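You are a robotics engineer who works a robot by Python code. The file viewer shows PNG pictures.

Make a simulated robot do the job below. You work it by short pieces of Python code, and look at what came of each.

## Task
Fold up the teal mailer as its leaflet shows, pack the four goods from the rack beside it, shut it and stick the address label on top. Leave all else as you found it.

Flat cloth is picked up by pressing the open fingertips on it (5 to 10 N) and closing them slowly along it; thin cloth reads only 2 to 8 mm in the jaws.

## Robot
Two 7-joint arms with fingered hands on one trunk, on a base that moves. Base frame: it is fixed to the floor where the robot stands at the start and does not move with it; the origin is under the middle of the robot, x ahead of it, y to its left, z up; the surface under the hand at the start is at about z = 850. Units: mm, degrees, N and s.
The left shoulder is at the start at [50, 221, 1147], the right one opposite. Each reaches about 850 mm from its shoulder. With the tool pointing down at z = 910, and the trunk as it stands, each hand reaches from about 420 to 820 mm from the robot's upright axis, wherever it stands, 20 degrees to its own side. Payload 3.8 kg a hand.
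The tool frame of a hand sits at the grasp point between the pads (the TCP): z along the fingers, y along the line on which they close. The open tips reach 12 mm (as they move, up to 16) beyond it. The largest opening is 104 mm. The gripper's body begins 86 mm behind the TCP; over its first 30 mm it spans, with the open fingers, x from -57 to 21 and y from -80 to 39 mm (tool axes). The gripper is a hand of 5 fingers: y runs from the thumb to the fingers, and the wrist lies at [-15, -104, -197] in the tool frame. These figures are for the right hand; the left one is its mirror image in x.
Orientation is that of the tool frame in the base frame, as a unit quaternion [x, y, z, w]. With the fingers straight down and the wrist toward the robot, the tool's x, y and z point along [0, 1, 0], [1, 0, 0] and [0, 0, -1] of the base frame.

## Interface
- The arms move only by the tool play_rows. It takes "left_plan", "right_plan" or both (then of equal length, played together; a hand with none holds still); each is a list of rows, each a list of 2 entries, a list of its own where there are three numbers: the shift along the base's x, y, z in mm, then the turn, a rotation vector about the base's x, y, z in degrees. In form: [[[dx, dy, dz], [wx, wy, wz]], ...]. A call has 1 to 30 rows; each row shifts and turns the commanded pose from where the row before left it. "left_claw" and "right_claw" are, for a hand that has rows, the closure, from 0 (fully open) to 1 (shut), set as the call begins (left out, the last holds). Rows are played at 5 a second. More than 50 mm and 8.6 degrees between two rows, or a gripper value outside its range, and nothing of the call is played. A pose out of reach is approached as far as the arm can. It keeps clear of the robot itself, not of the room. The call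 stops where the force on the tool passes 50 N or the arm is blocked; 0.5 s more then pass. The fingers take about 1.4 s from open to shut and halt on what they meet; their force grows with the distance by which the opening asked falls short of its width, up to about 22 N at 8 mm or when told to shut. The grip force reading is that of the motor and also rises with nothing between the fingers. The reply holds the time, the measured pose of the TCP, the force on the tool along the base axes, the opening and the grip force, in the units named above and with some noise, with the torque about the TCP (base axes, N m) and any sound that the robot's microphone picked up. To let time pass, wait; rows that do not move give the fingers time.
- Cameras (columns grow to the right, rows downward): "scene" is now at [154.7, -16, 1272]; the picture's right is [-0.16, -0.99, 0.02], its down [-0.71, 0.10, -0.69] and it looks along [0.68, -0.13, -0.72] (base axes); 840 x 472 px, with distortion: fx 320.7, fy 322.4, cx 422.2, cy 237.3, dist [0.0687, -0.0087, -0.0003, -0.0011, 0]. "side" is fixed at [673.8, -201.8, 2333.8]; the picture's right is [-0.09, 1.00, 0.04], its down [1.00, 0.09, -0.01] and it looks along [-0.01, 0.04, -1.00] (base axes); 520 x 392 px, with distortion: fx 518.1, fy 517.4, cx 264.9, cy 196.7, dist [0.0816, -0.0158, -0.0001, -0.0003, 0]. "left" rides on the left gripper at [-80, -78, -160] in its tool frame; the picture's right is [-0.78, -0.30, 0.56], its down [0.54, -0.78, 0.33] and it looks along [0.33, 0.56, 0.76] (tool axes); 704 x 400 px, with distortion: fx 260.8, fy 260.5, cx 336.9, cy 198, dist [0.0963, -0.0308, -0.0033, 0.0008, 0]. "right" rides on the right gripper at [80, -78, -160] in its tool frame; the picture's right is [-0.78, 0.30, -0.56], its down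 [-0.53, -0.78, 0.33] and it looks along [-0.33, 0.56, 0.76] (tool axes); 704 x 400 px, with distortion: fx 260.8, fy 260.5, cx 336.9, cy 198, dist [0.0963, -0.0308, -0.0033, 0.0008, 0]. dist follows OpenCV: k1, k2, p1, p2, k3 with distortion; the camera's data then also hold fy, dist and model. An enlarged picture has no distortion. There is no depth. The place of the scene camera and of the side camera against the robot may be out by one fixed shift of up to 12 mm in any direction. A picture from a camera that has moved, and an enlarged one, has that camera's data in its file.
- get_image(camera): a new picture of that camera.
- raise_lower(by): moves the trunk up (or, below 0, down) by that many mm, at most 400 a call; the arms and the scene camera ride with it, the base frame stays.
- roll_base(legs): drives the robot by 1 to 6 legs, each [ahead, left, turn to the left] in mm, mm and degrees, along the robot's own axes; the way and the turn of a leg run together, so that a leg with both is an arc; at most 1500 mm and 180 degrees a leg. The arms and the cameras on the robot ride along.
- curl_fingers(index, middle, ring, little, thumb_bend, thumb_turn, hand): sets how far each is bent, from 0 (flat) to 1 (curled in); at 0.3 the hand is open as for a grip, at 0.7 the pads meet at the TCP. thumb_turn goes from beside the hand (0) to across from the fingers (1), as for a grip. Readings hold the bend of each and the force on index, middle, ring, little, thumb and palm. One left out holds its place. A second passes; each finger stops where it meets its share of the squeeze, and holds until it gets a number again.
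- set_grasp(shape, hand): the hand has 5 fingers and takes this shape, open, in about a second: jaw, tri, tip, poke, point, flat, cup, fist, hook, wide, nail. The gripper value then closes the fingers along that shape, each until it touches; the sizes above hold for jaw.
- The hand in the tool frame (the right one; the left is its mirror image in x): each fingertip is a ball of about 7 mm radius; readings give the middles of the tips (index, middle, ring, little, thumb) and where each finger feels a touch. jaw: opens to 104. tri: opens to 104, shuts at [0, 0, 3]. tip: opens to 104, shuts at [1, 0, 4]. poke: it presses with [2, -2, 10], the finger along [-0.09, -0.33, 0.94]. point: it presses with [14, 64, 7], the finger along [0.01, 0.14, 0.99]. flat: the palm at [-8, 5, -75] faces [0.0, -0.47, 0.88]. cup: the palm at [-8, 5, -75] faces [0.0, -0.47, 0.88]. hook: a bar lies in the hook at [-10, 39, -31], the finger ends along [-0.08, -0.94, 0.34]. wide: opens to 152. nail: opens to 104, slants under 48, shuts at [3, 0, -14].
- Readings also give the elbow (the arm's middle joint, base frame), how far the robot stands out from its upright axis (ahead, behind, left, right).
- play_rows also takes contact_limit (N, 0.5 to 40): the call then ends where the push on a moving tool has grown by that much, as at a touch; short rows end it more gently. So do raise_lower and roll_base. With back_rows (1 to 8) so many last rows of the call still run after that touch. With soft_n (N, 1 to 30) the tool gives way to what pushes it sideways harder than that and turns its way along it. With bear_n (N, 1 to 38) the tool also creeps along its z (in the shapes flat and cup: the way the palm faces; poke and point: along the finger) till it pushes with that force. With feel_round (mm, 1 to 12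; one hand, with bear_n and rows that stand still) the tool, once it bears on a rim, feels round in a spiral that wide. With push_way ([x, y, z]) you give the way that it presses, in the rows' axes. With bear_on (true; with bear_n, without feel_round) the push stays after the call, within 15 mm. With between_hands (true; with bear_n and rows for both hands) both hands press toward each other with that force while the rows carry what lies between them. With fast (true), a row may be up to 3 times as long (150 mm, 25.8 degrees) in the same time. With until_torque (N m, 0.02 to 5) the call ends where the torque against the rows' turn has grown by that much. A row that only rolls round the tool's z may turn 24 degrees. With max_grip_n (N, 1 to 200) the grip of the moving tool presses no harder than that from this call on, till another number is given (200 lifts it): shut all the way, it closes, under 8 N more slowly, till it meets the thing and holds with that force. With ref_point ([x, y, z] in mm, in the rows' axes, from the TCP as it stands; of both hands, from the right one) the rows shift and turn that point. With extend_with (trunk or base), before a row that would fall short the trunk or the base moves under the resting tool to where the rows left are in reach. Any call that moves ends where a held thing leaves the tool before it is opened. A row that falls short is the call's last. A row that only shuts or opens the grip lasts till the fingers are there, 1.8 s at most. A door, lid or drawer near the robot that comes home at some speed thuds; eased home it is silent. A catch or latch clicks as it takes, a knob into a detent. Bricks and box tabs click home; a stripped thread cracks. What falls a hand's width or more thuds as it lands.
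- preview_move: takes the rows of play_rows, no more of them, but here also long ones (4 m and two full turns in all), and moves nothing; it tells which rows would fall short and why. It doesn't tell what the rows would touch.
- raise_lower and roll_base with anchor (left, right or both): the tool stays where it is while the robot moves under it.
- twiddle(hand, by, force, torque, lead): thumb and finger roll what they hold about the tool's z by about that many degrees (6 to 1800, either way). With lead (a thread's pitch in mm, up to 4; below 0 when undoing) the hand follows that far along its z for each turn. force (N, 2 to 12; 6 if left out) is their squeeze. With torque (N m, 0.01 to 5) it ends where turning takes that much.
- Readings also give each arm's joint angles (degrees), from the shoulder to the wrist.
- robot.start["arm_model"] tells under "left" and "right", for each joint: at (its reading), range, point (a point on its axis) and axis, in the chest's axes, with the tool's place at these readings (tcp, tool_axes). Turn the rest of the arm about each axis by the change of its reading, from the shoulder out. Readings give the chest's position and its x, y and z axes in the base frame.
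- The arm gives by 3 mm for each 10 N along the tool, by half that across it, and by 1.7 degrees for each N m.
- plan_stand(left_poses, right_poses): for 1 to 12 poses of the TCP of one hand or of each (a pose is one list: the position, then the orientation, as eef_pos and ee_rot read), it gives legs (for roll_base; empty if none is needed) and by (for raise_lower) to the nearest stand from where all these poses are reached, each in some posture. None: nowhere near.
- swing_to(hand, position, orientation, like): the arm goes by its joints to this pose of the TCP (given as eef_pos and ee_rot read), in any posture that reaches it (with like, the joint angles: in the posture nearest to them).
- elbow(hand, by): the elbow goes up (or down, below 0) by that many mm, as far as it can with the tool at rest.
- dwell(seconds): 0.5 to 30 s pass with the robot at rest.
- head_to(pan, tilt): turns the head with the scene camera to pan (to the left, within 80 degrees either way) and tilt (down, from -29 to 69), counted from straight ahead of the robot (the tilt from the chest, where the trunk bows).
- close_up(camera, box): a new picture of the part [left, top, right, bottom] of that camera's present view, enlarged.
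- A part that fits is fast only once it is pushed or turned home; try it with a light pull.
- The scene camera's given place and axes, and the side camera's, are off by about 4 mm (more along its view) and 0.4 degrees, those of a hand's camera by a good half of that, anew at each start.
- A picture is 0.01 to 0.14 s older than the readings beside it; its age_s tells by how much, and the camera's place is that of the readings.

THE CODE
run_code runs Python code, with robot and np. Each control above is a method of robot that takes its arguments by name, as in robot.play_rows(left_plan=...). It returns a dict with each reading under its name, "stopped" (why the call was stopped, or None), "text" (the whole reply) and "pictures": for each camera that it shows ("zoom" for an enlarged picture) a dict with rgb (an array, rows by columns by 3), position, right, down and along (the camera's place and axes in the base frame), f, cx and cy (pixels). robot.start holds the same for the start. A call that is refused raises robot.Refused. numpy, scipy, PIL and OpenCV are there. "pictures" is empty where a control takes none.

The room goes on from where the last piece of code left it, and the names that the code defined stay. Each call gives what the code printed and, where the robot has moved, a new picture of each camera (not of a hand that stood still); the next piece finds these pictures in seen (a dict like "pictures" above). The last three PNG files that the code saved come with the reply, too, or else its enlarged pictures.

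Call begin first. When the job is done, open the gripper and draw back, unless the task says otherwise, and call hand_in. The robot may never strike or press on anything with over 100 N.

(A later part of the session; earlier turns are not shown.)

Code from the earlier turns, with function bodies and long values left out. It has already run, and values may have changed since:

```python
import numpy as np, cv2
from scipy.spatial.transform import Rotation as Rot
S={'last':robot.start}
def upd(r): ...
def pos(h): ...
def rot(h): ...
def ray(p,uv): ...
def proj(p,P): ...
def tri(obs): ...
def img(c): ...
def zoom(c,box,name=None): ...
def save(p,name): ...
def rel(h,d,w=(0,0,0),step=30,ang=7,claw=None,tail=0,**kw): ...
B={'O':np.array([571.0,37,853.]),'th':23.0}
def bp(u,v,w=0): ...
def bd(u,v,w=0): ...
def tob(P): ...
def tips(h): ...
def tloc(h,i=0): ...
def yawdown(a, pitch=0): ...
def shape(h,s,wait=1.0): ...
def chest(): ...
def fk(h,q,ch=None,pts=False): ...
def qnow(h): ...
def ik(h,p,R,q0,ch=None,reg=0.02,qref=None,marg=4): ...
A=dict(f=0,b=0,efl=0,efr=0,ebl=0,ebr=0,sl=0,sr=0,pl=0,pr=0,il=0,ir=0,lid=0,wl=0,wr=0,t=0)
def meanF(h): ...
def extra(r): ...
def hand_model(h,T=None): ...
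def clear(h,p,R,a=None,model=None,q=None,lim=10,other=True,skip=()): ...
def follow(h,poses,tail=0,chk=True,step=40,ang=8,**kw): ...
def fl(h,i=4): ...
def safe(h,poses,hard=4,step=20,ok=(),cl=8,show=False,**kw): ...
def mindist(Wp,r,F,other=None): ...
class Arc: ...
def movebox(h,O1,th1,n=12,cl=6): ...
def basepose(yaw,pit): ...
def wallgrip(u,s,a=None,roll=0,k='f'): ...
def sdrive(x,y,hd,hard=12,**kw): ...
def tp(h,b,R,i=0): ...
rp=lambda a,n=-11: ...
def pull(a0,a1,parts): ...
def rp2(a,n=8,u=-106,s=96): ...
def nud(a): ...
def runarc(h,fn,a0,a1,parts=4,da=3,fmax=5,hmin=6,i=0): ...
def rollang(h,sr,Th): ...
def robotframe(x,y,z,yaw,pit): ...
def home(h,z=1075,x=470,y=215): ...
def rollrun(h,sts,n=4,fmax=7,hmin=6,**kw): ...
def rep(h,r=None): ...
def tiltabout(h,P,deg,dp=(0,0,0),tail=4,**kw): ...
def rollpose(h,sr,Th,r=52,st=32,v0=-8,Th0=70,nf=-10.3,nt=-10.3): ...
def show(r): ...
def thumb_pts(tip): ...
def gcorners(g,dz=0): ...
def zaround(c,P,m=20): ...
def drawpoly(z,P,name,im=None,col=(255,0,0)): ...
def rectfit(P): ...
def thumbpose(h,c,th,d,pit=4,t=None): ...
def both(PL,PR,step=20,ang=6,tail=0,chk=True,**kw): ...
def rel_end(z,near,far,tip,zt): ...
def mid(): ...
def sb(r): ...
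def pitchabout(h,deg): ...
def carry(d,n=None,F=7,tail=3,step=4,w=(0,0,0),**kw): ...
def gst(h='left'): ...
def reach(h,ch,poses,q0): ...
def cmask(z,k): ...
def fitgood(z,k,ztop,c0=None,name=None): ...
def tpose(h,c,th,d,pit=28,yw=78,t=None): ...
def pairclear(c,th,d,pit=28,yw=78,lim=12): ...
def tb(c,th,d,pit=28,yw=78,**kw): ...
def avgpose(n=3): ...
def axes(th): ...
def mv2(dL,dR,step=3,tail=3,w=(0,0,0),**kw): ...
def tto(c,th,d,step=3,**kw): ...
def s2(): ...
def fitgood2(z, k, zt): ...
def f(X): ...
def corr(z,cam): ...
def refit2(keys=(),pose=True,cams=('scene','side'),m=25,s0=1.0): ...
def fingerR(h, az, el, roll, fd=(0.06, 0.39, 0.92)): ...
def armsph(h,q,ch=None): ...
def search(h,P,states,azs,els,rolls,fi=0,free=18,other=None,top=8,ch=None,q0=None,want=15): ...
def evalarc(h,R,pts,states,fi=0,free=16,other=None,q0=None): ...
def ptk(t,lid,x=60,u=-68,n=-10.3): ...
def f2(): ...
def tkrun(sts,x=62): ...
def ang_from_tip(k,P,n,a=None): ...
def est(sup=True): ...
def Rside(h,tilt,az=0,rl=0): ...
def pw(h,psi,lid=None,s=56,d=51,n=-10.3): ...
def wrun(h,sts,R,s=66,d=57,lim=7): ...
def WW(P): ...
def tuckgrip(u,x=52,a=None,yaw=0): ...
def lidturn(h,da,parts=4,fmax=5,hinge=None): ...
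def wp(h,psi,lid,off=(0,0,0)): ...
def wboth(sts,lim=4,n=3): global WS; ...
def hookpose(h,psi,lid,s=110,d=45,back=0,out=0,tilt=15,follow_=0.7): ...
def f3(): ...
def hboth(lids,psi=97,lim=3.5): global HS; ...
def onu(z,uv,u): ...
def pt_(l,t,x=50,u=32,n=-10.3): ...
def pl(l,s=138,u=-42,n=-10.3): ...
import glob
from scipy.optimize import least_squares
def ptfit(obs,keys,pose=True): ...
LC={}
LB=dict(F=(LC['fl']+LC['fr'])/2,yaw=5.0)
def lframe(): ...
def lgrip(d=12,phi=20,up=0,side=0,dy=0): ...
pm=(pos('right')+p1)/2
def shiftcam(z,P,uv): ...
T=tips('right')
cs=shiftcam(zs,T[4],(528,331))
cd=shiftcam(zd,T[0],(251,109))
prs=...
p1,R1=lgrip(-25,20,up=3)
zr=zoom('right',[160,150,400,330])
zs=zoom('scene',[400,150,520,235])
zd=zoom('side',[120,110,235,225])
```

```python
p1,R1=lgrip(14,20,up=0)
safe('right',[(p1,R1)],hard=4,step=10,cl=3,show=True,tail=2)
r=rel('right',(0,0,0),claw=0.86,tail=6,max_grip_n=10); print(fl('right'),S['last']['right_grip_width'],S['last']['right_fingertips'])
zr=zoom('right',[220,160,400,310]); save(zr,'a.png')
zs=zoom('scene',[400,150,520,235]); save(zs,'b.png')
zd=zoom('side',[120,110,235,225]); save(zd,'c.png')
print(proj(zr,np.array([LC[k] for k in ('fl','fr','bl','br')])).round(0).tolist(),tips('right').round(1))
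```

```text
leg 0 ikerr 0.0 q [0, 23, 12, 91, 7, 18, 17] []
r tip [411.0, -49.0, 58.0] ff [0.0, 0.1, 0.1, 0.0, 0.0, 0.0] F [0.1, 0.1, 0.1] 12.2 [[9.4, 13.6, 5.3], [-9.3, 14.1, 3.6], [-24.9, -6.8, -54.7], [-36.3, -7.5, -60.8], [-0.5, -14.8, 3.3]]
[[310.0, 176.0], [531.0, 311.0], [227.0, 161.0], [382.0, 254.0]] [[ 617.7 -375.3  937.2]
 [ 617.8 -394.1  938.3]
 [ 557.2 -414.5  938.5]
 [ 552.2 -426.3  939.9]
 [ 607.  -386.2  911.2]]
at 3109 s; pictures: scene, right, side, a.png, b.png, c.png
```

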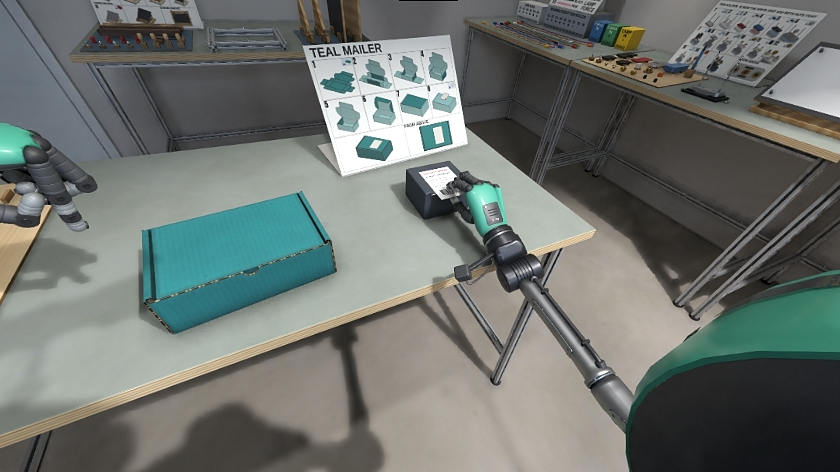

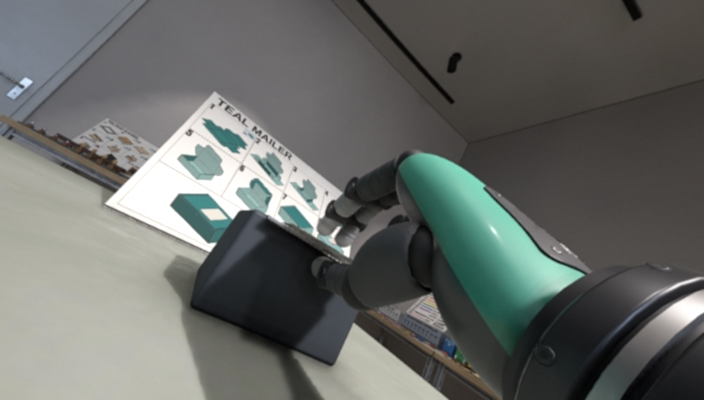

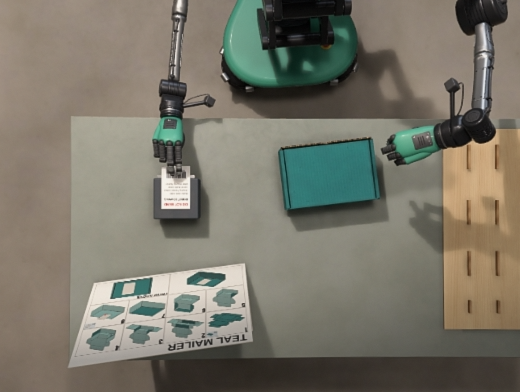

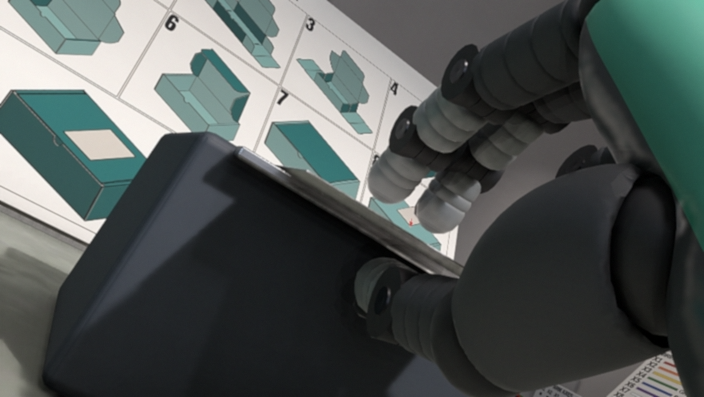

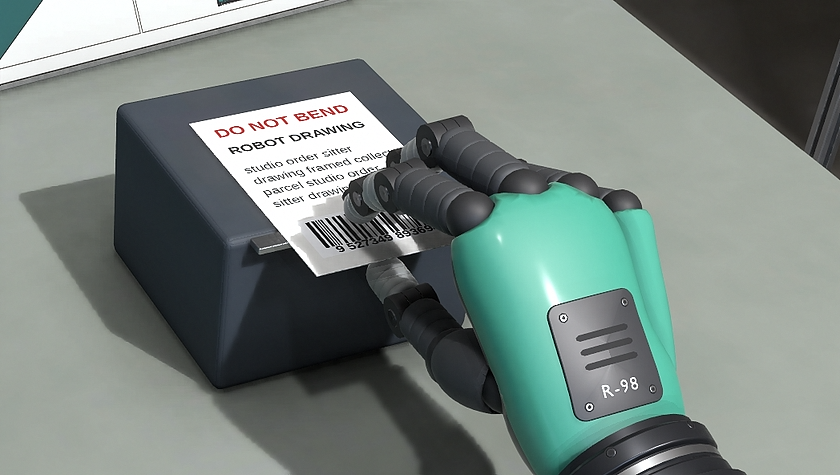

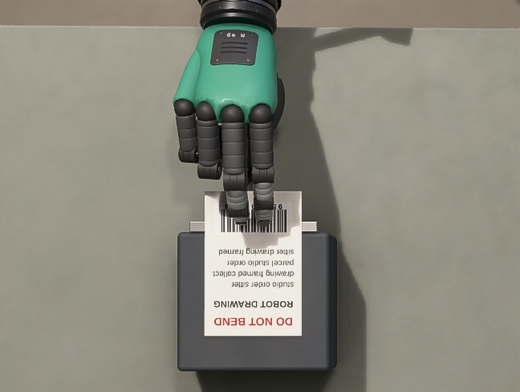

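```python
r=rel('right',(0,0,0),claw=1.0,tail=8,max_grip_n=8); print(fl('right'),S['last']['right_grip_width'],S['last']['right_gripper_force'],S['last']['right_fingertips'],S['last'].get('right_touch'))
zr=zoom('right',[220,160,400,310]); save(zr,'a.png')
zs=zoom('scene',[400,150,520,235]); save(zs,'b.png')
zd=zoom('side',[120,110,235,225]); save(zd,'c.png')
print(tips('right').round(1),meanF('right'))
```

```text
r tip [411.0, -47.0, 67.0] ff [5.2, 3.2, 0.1, 0.0, 5.8, 0.0] F [0.3, 0.8, 1.6] 0.2 7.7 [[9.4, 6.4, 5.1], [-8.6, 6.2, 4.0], [-24.1, -6.1, -64.6], [-37.4, -5.7, -69.7], [0.1, -6.5, 2.1]] [[8.8, 1.4, 6.1], [-9.3, 0.7, 4.8], None, None, [0.0, -2.0, -0.4]]
[[ 615.3 -376.   930.7]
 [ 615.6 -394.   930.9]
 [ 548.4 -414.9  942.6]
 [ 544.8 -428.6  944.7]
 [ 608.9 -385.8  919.6]] [ 0.87 -0.17  1.62]
at 3112 s; pictures: scene, right, side, a.png, b.png, c.png
```

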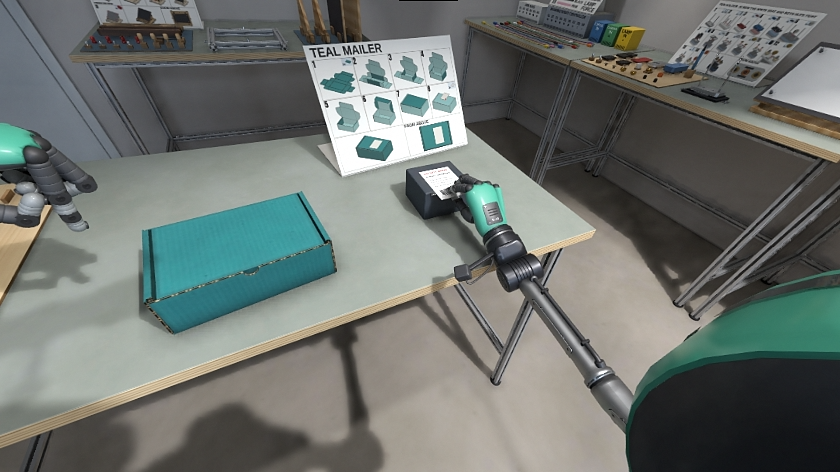

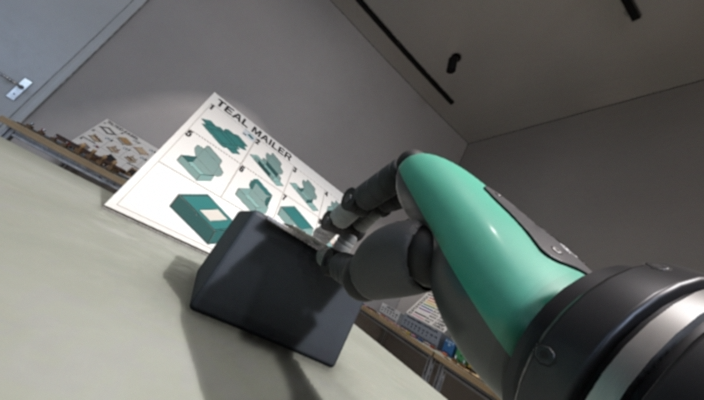

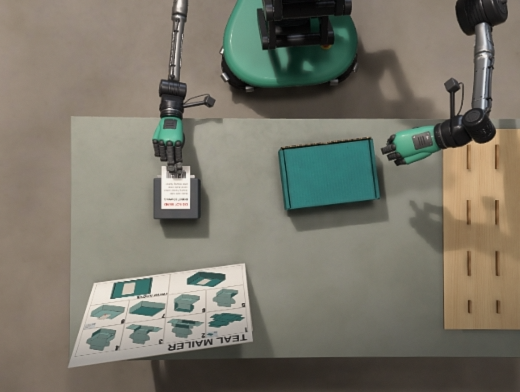

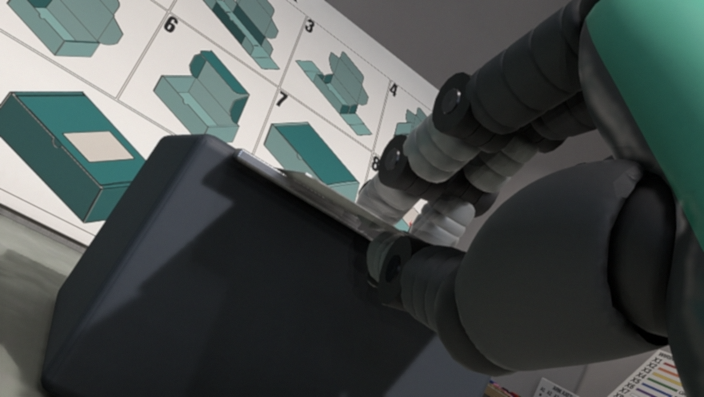

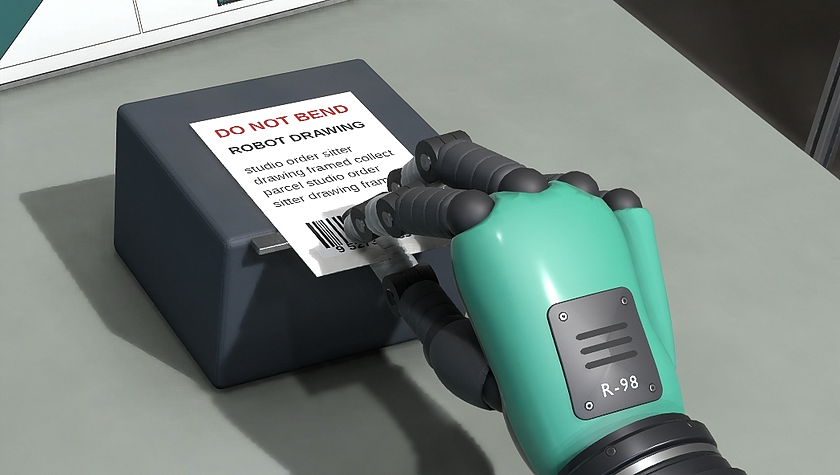

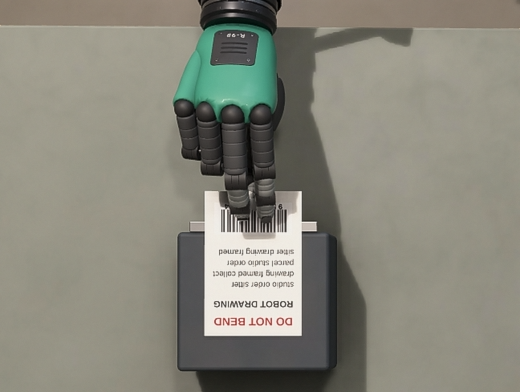

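```python
pg=pos('right'); Rg=rot('right'); e,r_=lframe()
for dz in [3,6,10]:
    r=follow('right',[(pg+[0,0,dz]+e*0.0,Rg)],step=2,tail=3)
    F=meanF('right'); print(dz,F.round(2),S['last']['right_finger forces'],S['last']['right_grip_width'],extra(r))
    if r['stopped'] or np.linalg.norm(F)>4: break
zr=zoom('right',[220,160,400,310]); save(zr,'a.png')
zs=zoom('scene',[400,150,520,235]); save(zs,'b.png')
zd=zoom('side',[120,110,235,225]); save(zd,'c.png')
```

```text
3 [ 0.04 -0.08  0.12] [4.2, 2.6, 0.0, 0.0, 6.4, 0.0] 0.2 left_mean force: [-0.16, -0.14, 0.3] / right_mean force: [0.04, -0.08, 0.12] / right_touch: [[9.1, -0.6, 6.5], [-8.9, 0.0, 4.2], -, -, [0.2, -1.5, 0.8]] / stops so far: 1, the hardest at 53 N
6 [ 0.36 -0.12  0.23] [3.9, 2.6, 0.0, 0.0, 6.2, 0.0] 0.2 left_mean force: [0.05, -0.16, 0.26] / right_mean force: [0.36, -0.12, 0.23] / right_touch: [[9.1, -0.1, 6.6], [-8.7, -0.2, 4.1], -, -, [0.2, -1.7, 0.9]] / stops so far: 1, the hardest at 53 N
10 [-0.18 -0.54  0.52] [3.7, 2.7, 0.0, 0.0, 6.0, 0.1] 0.2 left_mean force: [-0.12, -0.05, -0.24] / right_mean force: [-0.18, -0.54, 0.52] / right_touch: [[9.1, -0.4, 6.0], [-9.0, 0.0, 5.3], -, -, [-0.7, -2.1, 1.0]] / stops so far: 1, the hardest at 53 N
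at 3115 s; pictures: scene, right, side, a.png, b.png, c.png
```

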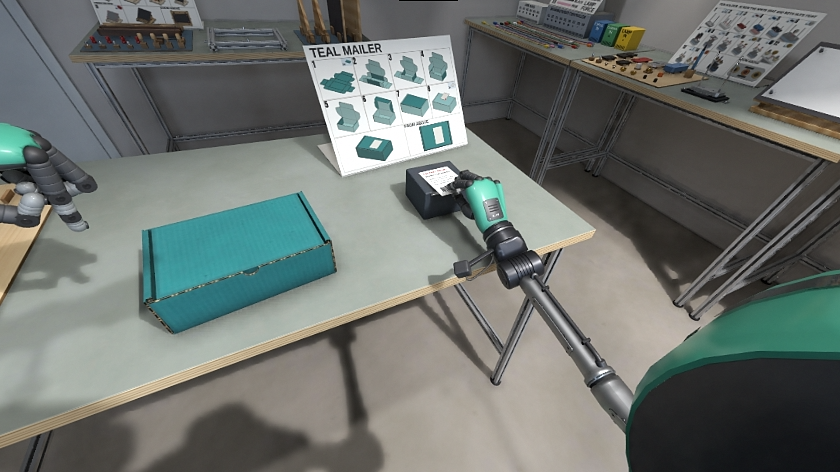

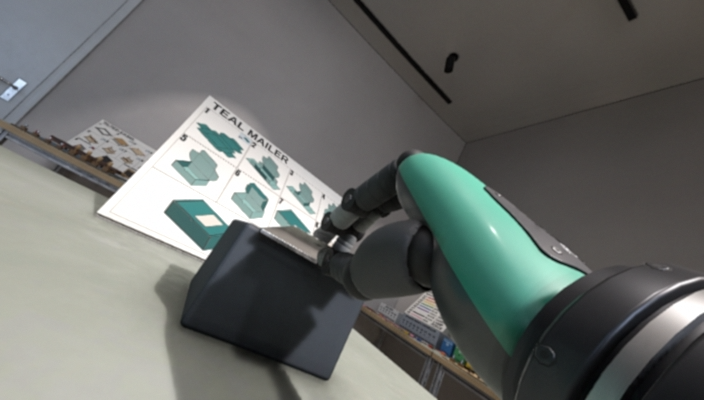

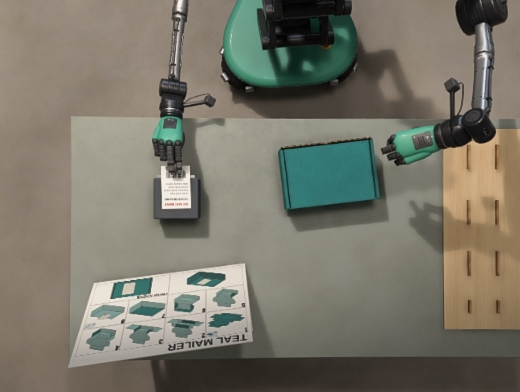

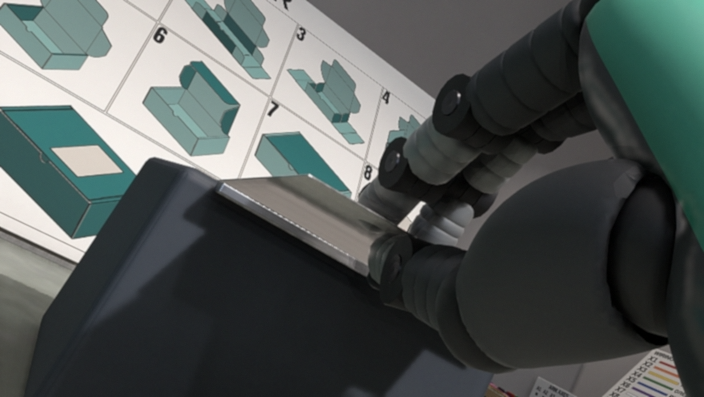

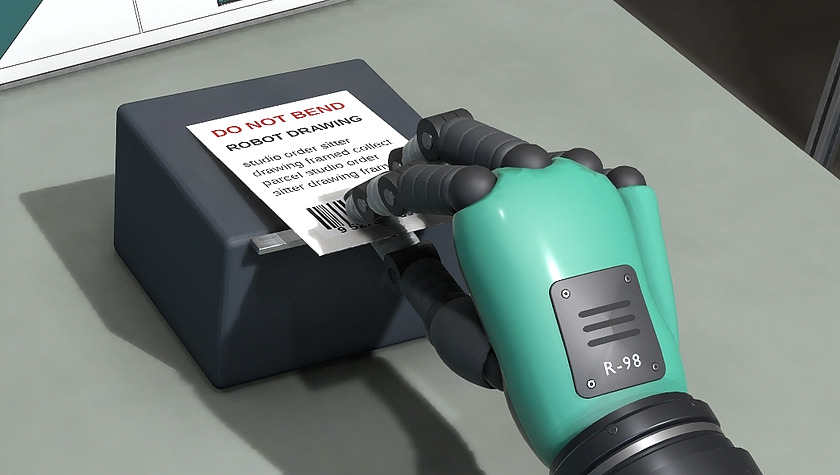

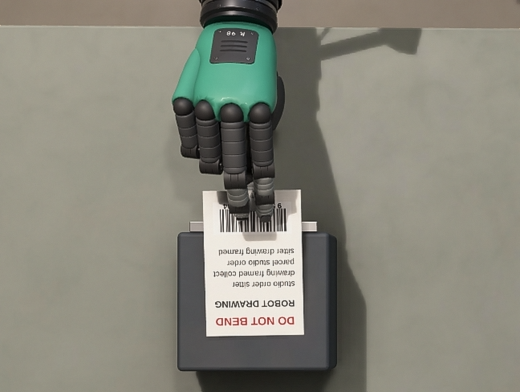

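```python
for dz in [20,32,46,62,85]:
    r=follow('right',[(pg+[0,0,dz]+e*0.0,Rg)],step=3,tail=3)
    F=meanF('right'); print(dz,F.round(2),S['last']['right_finger forces'],S['last']['right_grip_width'])
    if r['stopped'] or np.linalg.norm(F)>4: break
zr=zoom('right',[200,160,420,340]); save(zr,'a.png')
zs=zoom('scene',[400,125,540,225]); save(zs,'b.png')
zd=zoom('side',[120,110,235,225]); save(zd,'c.png')
```

```text
20 [ 0.28 -0.03  0.33] [3.8, 2.6, 0.1, 0.0, 6.4, 0.0] 0.2
32 [-0.18  0.27 -0.34] [3.6, 2.8, 0.0, 0.1, 6.3, 0.0] 0.2
46 [-0.18 -0.01  0.02] [3.4, 3.1, 0.1, 0.0, 6.6, 0.0] 0.2
62 [ 0.02 -0.03 -0.08] [3.5, 3.4, 0.0, 0.1, 6.8, 0.0] 0.2
85 [0.09 0.09 0.48] [3.4, 3.3, 0.0, 0.0, 6.9, 0.0] 0.2
at 3124 s; pictures: scene, right, side, a.png, b.png, c.png
```

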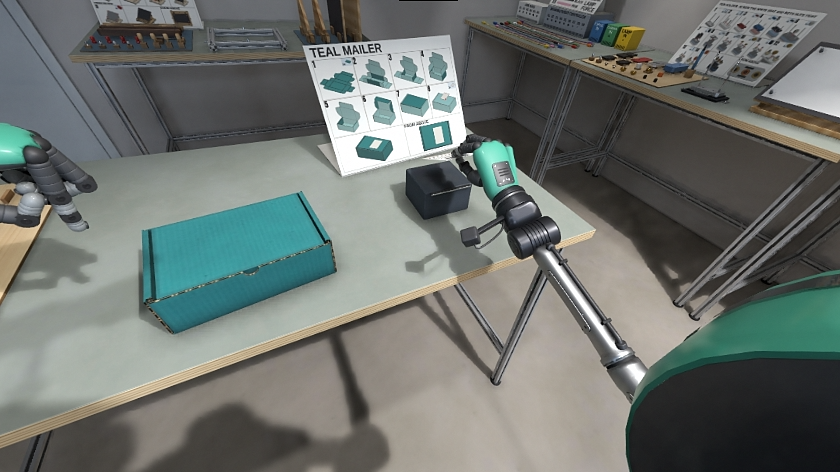

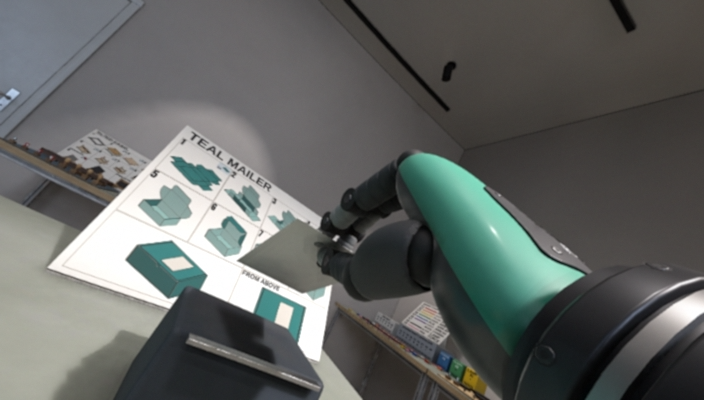

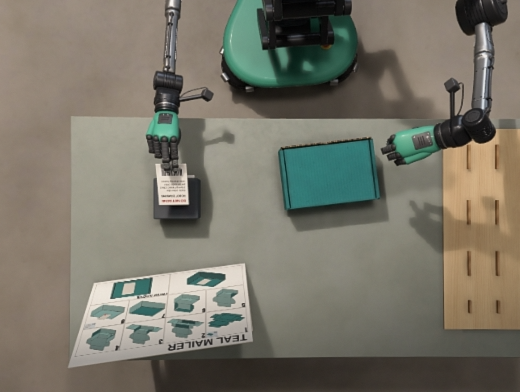

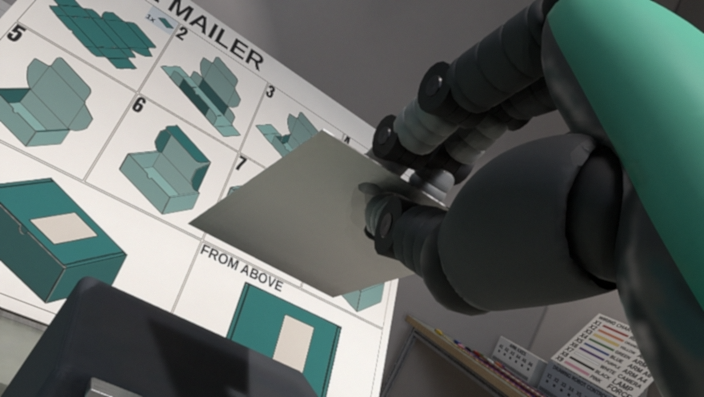

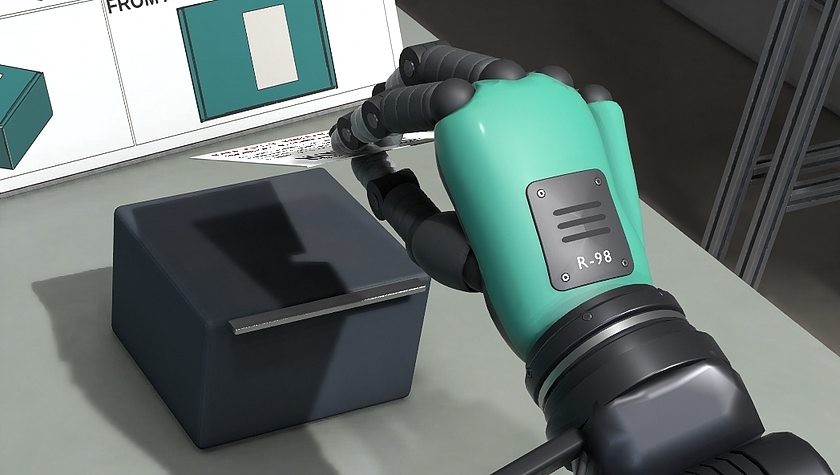

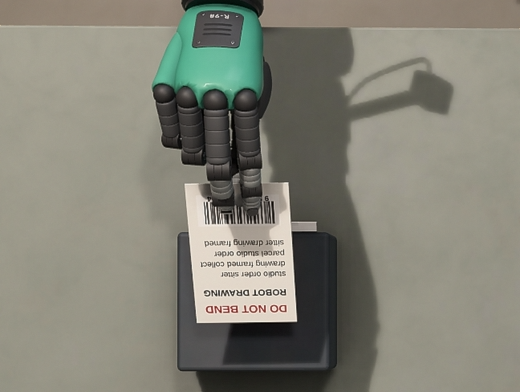

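```python
LP={'fl':(-38,-57.4,0),'fr':(38,-57.4,0),'bl':(-38,57.4,0),'br':(38,57.4,0)}
def labfit(obs,c0,R0):
    def f(x):
        R=Rot.from_rotvec(x[3:],degrees=True)*R0; return np.concatenate([w*(proj(z,np.array([c0+x[:3]+R.apply(LP[k])]))[0]-uv) for z,k,uv,w in obs])
    s=least_squares(f,np.zeros(6)); x=s.x; R=Rot.from_rotvec(x[3:],degrees=True)*R0
    print('res',s.fun.reshape(-1,2).round(1).tolist()); return c0+x[:3],R
cs=dict(zs); cs['position']=(np.array(zs['position'])+[-0.4,-3.7,2.3]).tolist()
cd=dict(zd); cd['position']=(np.array(zd['position'])+[5.2,2.3,-0.9]).tolist()
obs=[(zr,'fl',(322,131),.5),(zr,'bl',(188,224),1),(zr,'br',(333,296),1),(cs,'bl',(190,157),.7),(cs,'fl',(330,166),.7),(cd,'fl',(288.5,182.5),1),(cd,'fr',(184,183.5),1),(cd,'bl',(297.5,322),1),(cd,'br',(197,323),1)]
R0=Rot.from_euler('z',-85,degrees=True)*Rot.from_euler('x',-25,degrees=True)
c,RLb=labfit(obs,pos('right')+[40,5,-20],R0)
print(c.round(1),RLb.as_euler('ZXY',degrees=True).round(1))
LH=(rot('right').inv().apply(c-pos('right')),rot('right').inv()*RLb)
print(LH[0].round(1),{k:(LH[0]+LH[1].apply(v)).round(1).tolist() for k,v in LP.items()})
upd(robot.head_to(pan=0,tilt=38))
zb=zoom('scene',[330,170,520,290]); save(zb,'a.png')
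zb2=zoom('side',[262,125,400,225]); save(zb2,'b.png')
```

```text
res [[7.2, 2.9], [2.8, -0.1], [0.6, 0.6], [-3.3, 1.1], [-13.9, 1.5], [-3.9, -2.8], [-2.6, 0.5], [0.3, -2.9], [1.3, 0.6]]
[ 649.3 -383.4  991.4] [-82.3 -25.4   0.1]
[-1.1 -5.5 45. ] {'fl': [34.0, 0.0, -14.0], 'fr': [-41.9, 0.9, -10.0], 'bl': [39.8, -11.9, 100.1], 'br': [-36.1, -11.1, 104.0]}
at 3126 s; pictures: scene, side, a.png, b.png
```

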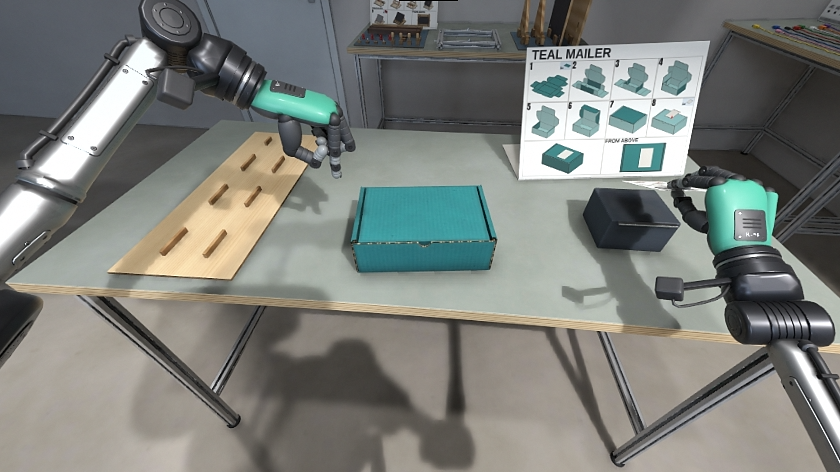

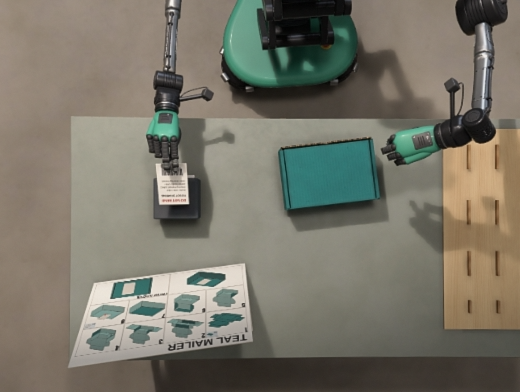

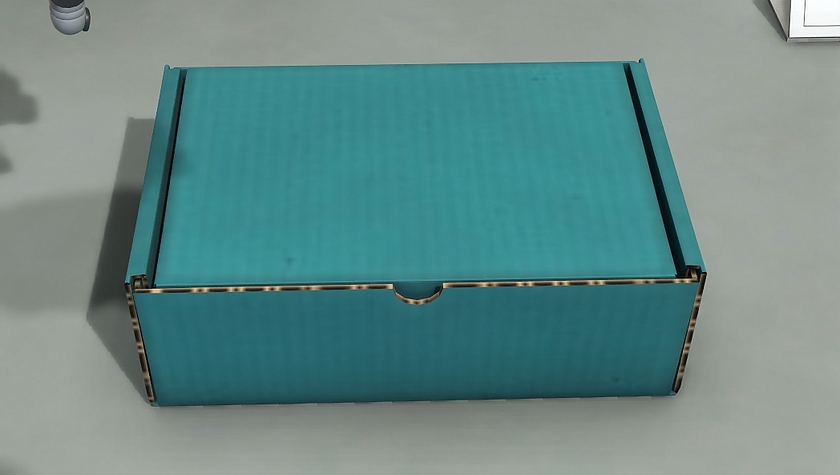

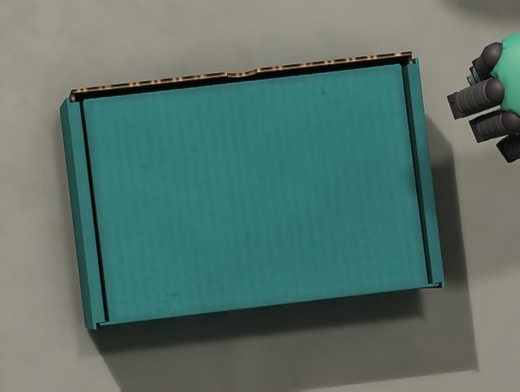

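```python
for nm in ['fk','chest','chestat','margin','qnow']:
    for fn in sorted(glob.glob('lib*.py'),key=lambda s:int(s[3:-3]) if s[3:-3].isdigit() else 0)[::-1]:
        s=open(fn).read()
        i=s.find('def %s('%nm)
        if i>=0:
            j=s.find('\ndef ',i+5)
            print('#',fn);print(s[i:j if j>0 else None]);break
cs=corr(zb,'scene'); cd=corr(zb2,'side')
LD={}
for k,(a,b) in {'BL':((185,68),(427,287)),'BR':((623,62),(107,323)),'FR':((677,277),(83,100)),'FL':((155,284),(401,63))}.items():
    X,er=tri([(cs,a),(cd,b)]); LD[k]=X; print(k,X.round(1),tob(X).round(1),er)
print(S['last']['chest position'],S['last']['chest axes'])
```

```text
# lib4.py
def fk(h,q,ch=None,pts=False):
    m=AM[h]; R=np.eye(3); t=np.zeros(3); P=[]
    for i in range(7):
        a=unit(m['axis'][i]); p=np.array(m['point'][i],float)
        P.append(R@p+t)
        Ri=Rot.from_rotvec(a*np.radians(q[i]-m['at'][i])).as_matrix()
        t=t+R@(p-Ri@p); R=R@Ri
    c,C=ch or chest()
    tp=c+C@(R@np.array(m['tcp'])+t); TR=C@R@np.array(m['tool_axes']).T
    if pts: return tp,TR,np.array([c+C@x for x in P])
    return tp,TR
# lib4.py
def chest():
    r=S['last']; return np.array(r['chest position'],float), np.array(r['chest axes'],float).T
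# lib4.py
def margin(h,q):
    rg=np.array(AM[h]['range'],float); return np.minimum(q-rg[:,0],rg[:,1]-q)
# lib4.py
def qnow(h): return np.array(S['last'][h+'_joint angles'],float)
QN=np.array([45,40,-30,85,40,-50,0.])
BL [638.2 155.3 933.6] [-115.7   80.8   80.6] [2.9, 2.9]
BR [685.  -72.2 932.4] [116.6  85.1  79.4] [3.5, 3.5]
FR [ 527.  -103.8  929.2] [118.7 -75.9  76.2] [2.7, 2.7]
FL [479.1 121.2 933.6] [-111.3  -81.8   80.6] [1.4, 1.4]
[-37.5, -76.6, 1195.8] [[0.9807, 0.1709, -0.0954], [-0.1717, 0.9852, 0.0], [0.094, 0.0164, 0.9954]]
at 3126 s; pictures: none, as the robot has not moved
```

```python
B['th']=11.7; cen=np.mean(list(LD.values()),0); B['O'][:2]=cen[:2]; B['O']=B['O']+bd(0,-2.5,0); A.update(b=89.5,lid=91.3,t=88,f=88.5)
print(B,{k:tob(v).round(1).tolist() for k,v in LD.items()})
def labpose(tilt,h=0,du=0,dv=0,dyaw=0,LH_=None):
    c_,R_=LH_ or LH
    RLab=Rot.from_euler('z',B['th']-90+dyaw,degrees=True)*Rot.from_euler('x',-tilt,degrees=True)
    far=bp(20.3+du,57.4+dv,80.5+h); c=far-RLab.apply([0,57.4,0]); R=RLab*R_.inv()
    return c-R.apply(c_),R
print(bd(1,0,0),Rot.from_euler('z',B['th']-90,degrees=True).apply([1,0,0]))
def chat(x,y,hd,dz=0):
    c,C=chest(); bx,by,bh=S['last']['robot x, y, heading']; Rz=Rot.from_euler('z',hd-bh,degrees=True).as_matrix()
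    return Rz@(c-[bx,by,0])+[x,y,dz],Rz@C
pr,Rr0=labpose(25.4); Mr=hand_model('right'); Ml=hand_model('left')
print(clear('right',pr,Rr0,None,Mr,None,30,False)[:4])
for st in [(-33,-77,10),(0,0,10),(20,40,10),(20,100,5),(40,80,0),(0,120,0)]:
    ch=chat(*st); q,e=ik('right',pr,Rr0,qnow('right'),ch); P=fk('right',q,ch,True)[2]
    print(st,'R',q.round().astype(int).tolist(),round(e,1),round(np.linalg.norm(P[5]-P[1])),P[3].round())
    for yw,pt in [(-80,12),(-60,20),(-45,25)]:
        R=yawdown(yw,pt); p=bp(20,47,80.5+4+7)-R.apply(tloc('left',0)); q2,e2=ik('left',p,R,qnow('left'),ch); P2=fk('left',q2,ch,True)[2]
        W1=pr+Rr0.apply(Mr[0]); W2=p+R.apply(Ml[0]); d=(np.linalg.norm(W1[:,None]-W2[None],axis=2)-Mr[1][:,None]-Ml[1][None]).min()
        print('    L',yw,pt,q2.round().astype(int).tolist(),round(e2,1),round(np.linalg.norm(P2[5]-P2[1])),round(d))
```

```text
{'O': array([579.88448763,  24.61947823, 853.        ]), 'th': 11.7} {'BL': [-116.2, 83.6, 80.6], 'BR': [116.1, 83.3, 79.4], 'FR': [115.1, -77.8, 76.2], 'FL': [-115.0, -79.1, 80.6]}
[ 0.2027873  -0.97922281  0.        ] [ 0.2027873  -0.97922281  0.        ]
[(18.9, 'thumb', 'f'), (19.0, 'thumb', 'lid'), (21.5, 'thumb', 't')]
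(-33, -77, 10) R [2, -19, -16, 98, 39, 16, -62] 0.1 452 [  35. -183.  918.]
    L -80 12 [85, -5, -54, 11, 99, -66, -76] 8.0 623 57
    L -60 20 [65, 10, -43, 54, 75, -52, -41] 0.0 579 43
    L -45 25 [54, 11, -37, 71, 50, -45, -17] 0.0 541 17
(0, 0, 10) R [-10, -19, -9, 113, -8, 8, -14] 0.0 394 [  13. -120.  920.]
    L -80 12 [74, -3, -47, 37, 81, -65, -57] 0.0 607 57
    L -60 20 [60, 7, -45, 66, 63, -51, -26] 0.0 552 43
    L -45 25 [48, 4, -38, 79, 35, -49, -6] 0.0 517 17
(20, 40, 10) R [-15, -14, -7, 119, -10, 8, -7] 0.0 366 [  11. -110.  917.]
    L -80 12 [71, -3, -49, 46, 78, -63, -48] 0.0 594 57
    L -60 20 [57, 5, -46, 71, 55, -51, -19] 0.0 539 43
    L -45 25 [45, 0, -39, 82, 27, -50, -1] 0.0 508 17
(20, 100, 5) R [-13, -4, -6, 120, -6, 6, 0] 0.0 364 [  10. -100.  906.]
    L -80 12 [70, -2, -50, 49, 74, -60, -41] 0.0 589 57
    L -60 20 [56, 3, -46, 72, 47, -51, -11] 0.0 537 43
    L -45 25 [44, -3, -39, 81, 18, -51, 6] 0.0 509 17
(40, 80, 0) R [-13, -6, -13, 119, -8, 6, -2] 0.0 369 [  11. -104.  908.]
    L -80 12 [63, 11, -48, 69, 71, -63, -32] 0.0 545 57
    L -60 20 [48, 12, -40, 86, 43, -56, -8] 0.0 493 43
    L -45 25 [37, 5, -34, 94, 17, -56, 6] 0.0 465 17
(0, 120, 0) R [-5, 0, -9, 114, -5, 4, 3] 0.0 390 [ 11. -97. 900.]
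    L -80 12 [72, -1, -49, 45, 74, -59, -41] 0.0 595 57
    L -60 20 [57, 4, -44, 70, 46, -50, -10] 0.0 543 43
    L -45 25 [46, -1, -37, 79, 17, -50, 8] 0.0 517 17
at 3126 s; pictures: none, as the robot has not moved
```

```python
safe('right',[(pos('right')+[-30,0,25],rot('right'))],hard=10,step=15,cl=0)
sdrive(35,80,0)
print(pos('right'),pos('left'),fl('right'))
p,R=labpose(25.4,h=45)
safe('right',[(np.r_[p[:2],max(p[2],pos('right')[2])],R),(p,R)],hard=10,step=20,cl=0,show=True,tail=2)
print(fl('right'),S['last']['right_joint angles'])
upd(robot.head_to(pan=-3,tilt=40))
def lview():
    P=np.array([bp(u,v,w) for u in(-130,130) for v in (-90,90) for w in (80,150)])
    return zaround('scene',P,8),zaround('side',P,10)
zs,zd=lview(); save(zs,'a.png'); save(zd,'b.png'); zr=zoom('right',[120,160,440,400]); save(zr,'c.png')
```

```text
base [31.7, 80.0, -0.2] None right_touch: [[9.4, -1.5, 4.5], [-9.6, 0.8, 2.5], -, -, [0.3, -1.2, 3.1]] / stops so far: 1, the hardest at 53 N
[ 581.9 -328.8 1037.8] [ 603.2  210.5 1051. ] r tip [347.0, -70.0, 177.0] ff [3.5, 3.3, 0.0, 0.0, 6.8, 0.0] F [-0.7, -0.2, 0.2]
 leg 0 ikerr 0.0 q [-9, -6, -15, 126, -11, -5, 1] []
 leg 1 ikerr 0.0 q [-10, -6, -14, 124, -11, -3, 1] []
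r tip [17.0, -35.0, 164.0] ff [3.3, 3.1, 0.0, 0.1, 6.4, 0.0] F [-0.2, 0.2, 0.2] [-3.8, 12.1, -22.5, 124.1, -75.0, -17.4, 76.5]
at 3136 s; pictures: scene, right, left, side, a.png, b.png, c.png
```

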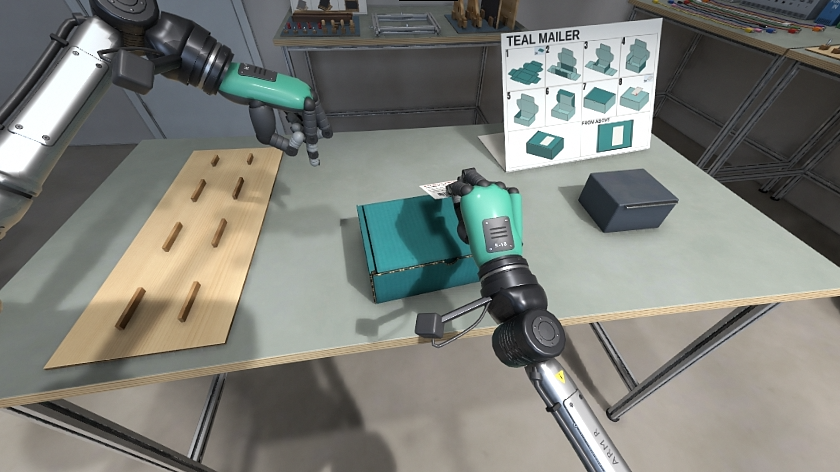

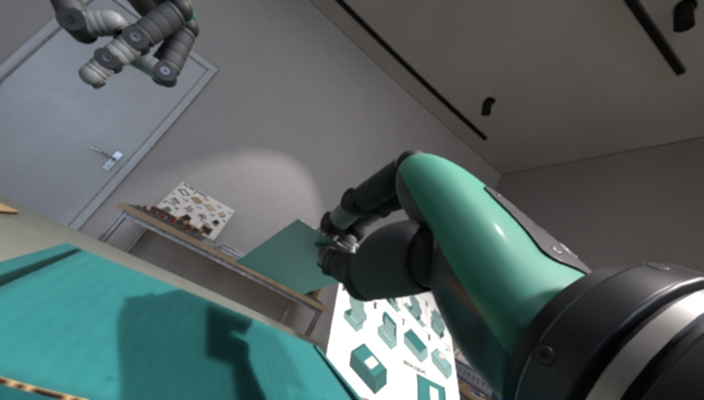

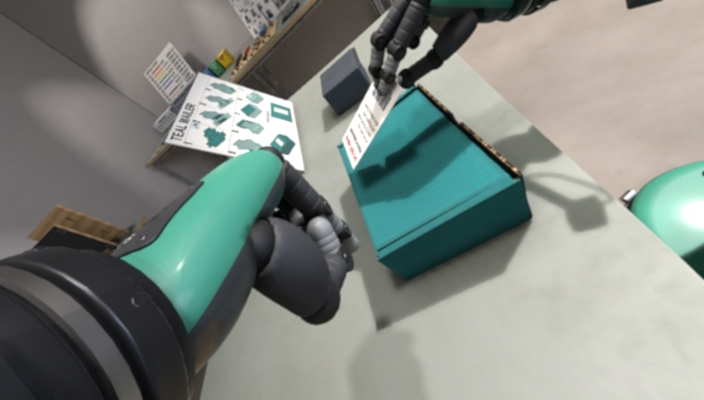

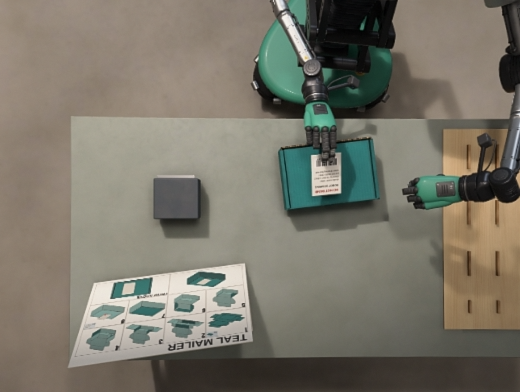

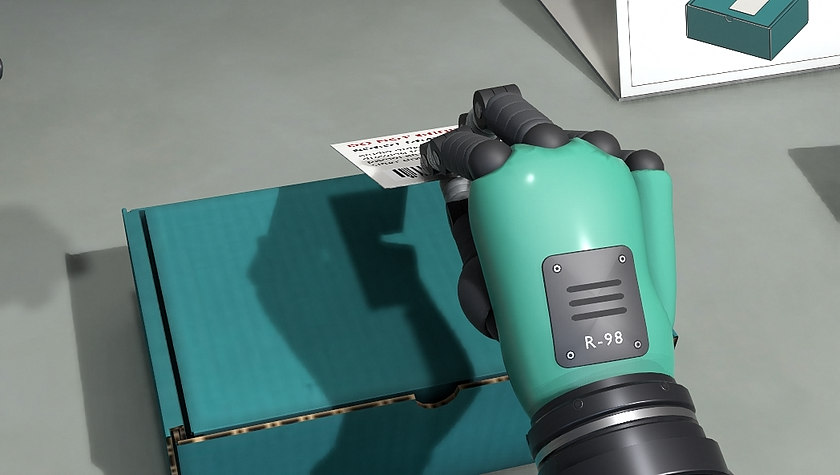

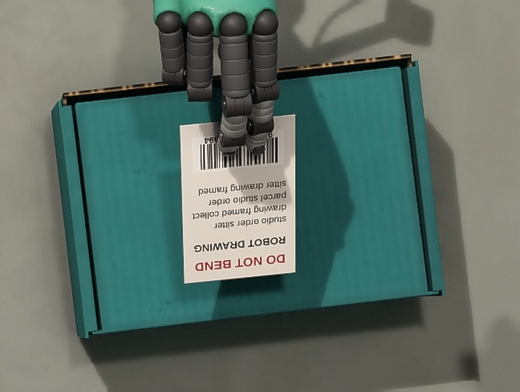

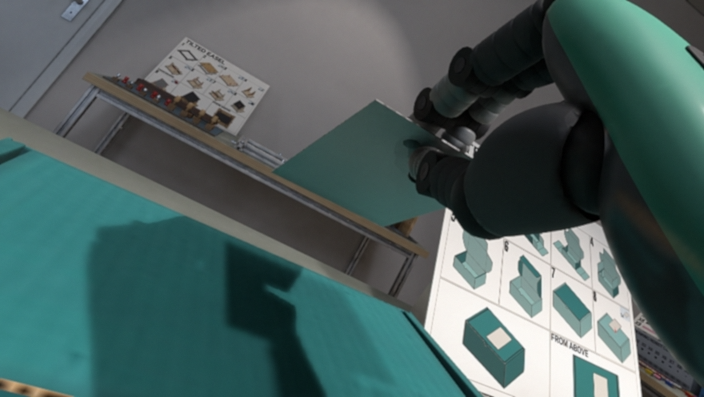

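```python
p,R=labpose(25.4,h=14)
safe('right',[(p,R)],hard=8,step=10,cl=0,tail=2)
RL2=yawdown(-65,18)
def lt(u,v,w): return bp(u,v,w)-RL2.apply(tloc('left',0)),RL2
safe('left',[lt(-60,55,165),lt(-35,55,135)],hard=8,step=25,cl=0,show=True,tail=2)
zs,zd=lview(); save(zs,'a.png'); save(zd,'b.png'); zr=zoom('right',[0,160,440,400]); zl=zoom('left',[220,90,560,390]); save(zl,'c.png')
```

```text
leg 0 ikerr 0.0 q [59, 26, -41, 91, 65, -62, -12] []
 leg 1 ikerr 0.0 q [57, 23, -44, 88, 62, -58, -12] []
at 3140 s; pictures: scene, right, left, side, a.png, b.png, c.png
```

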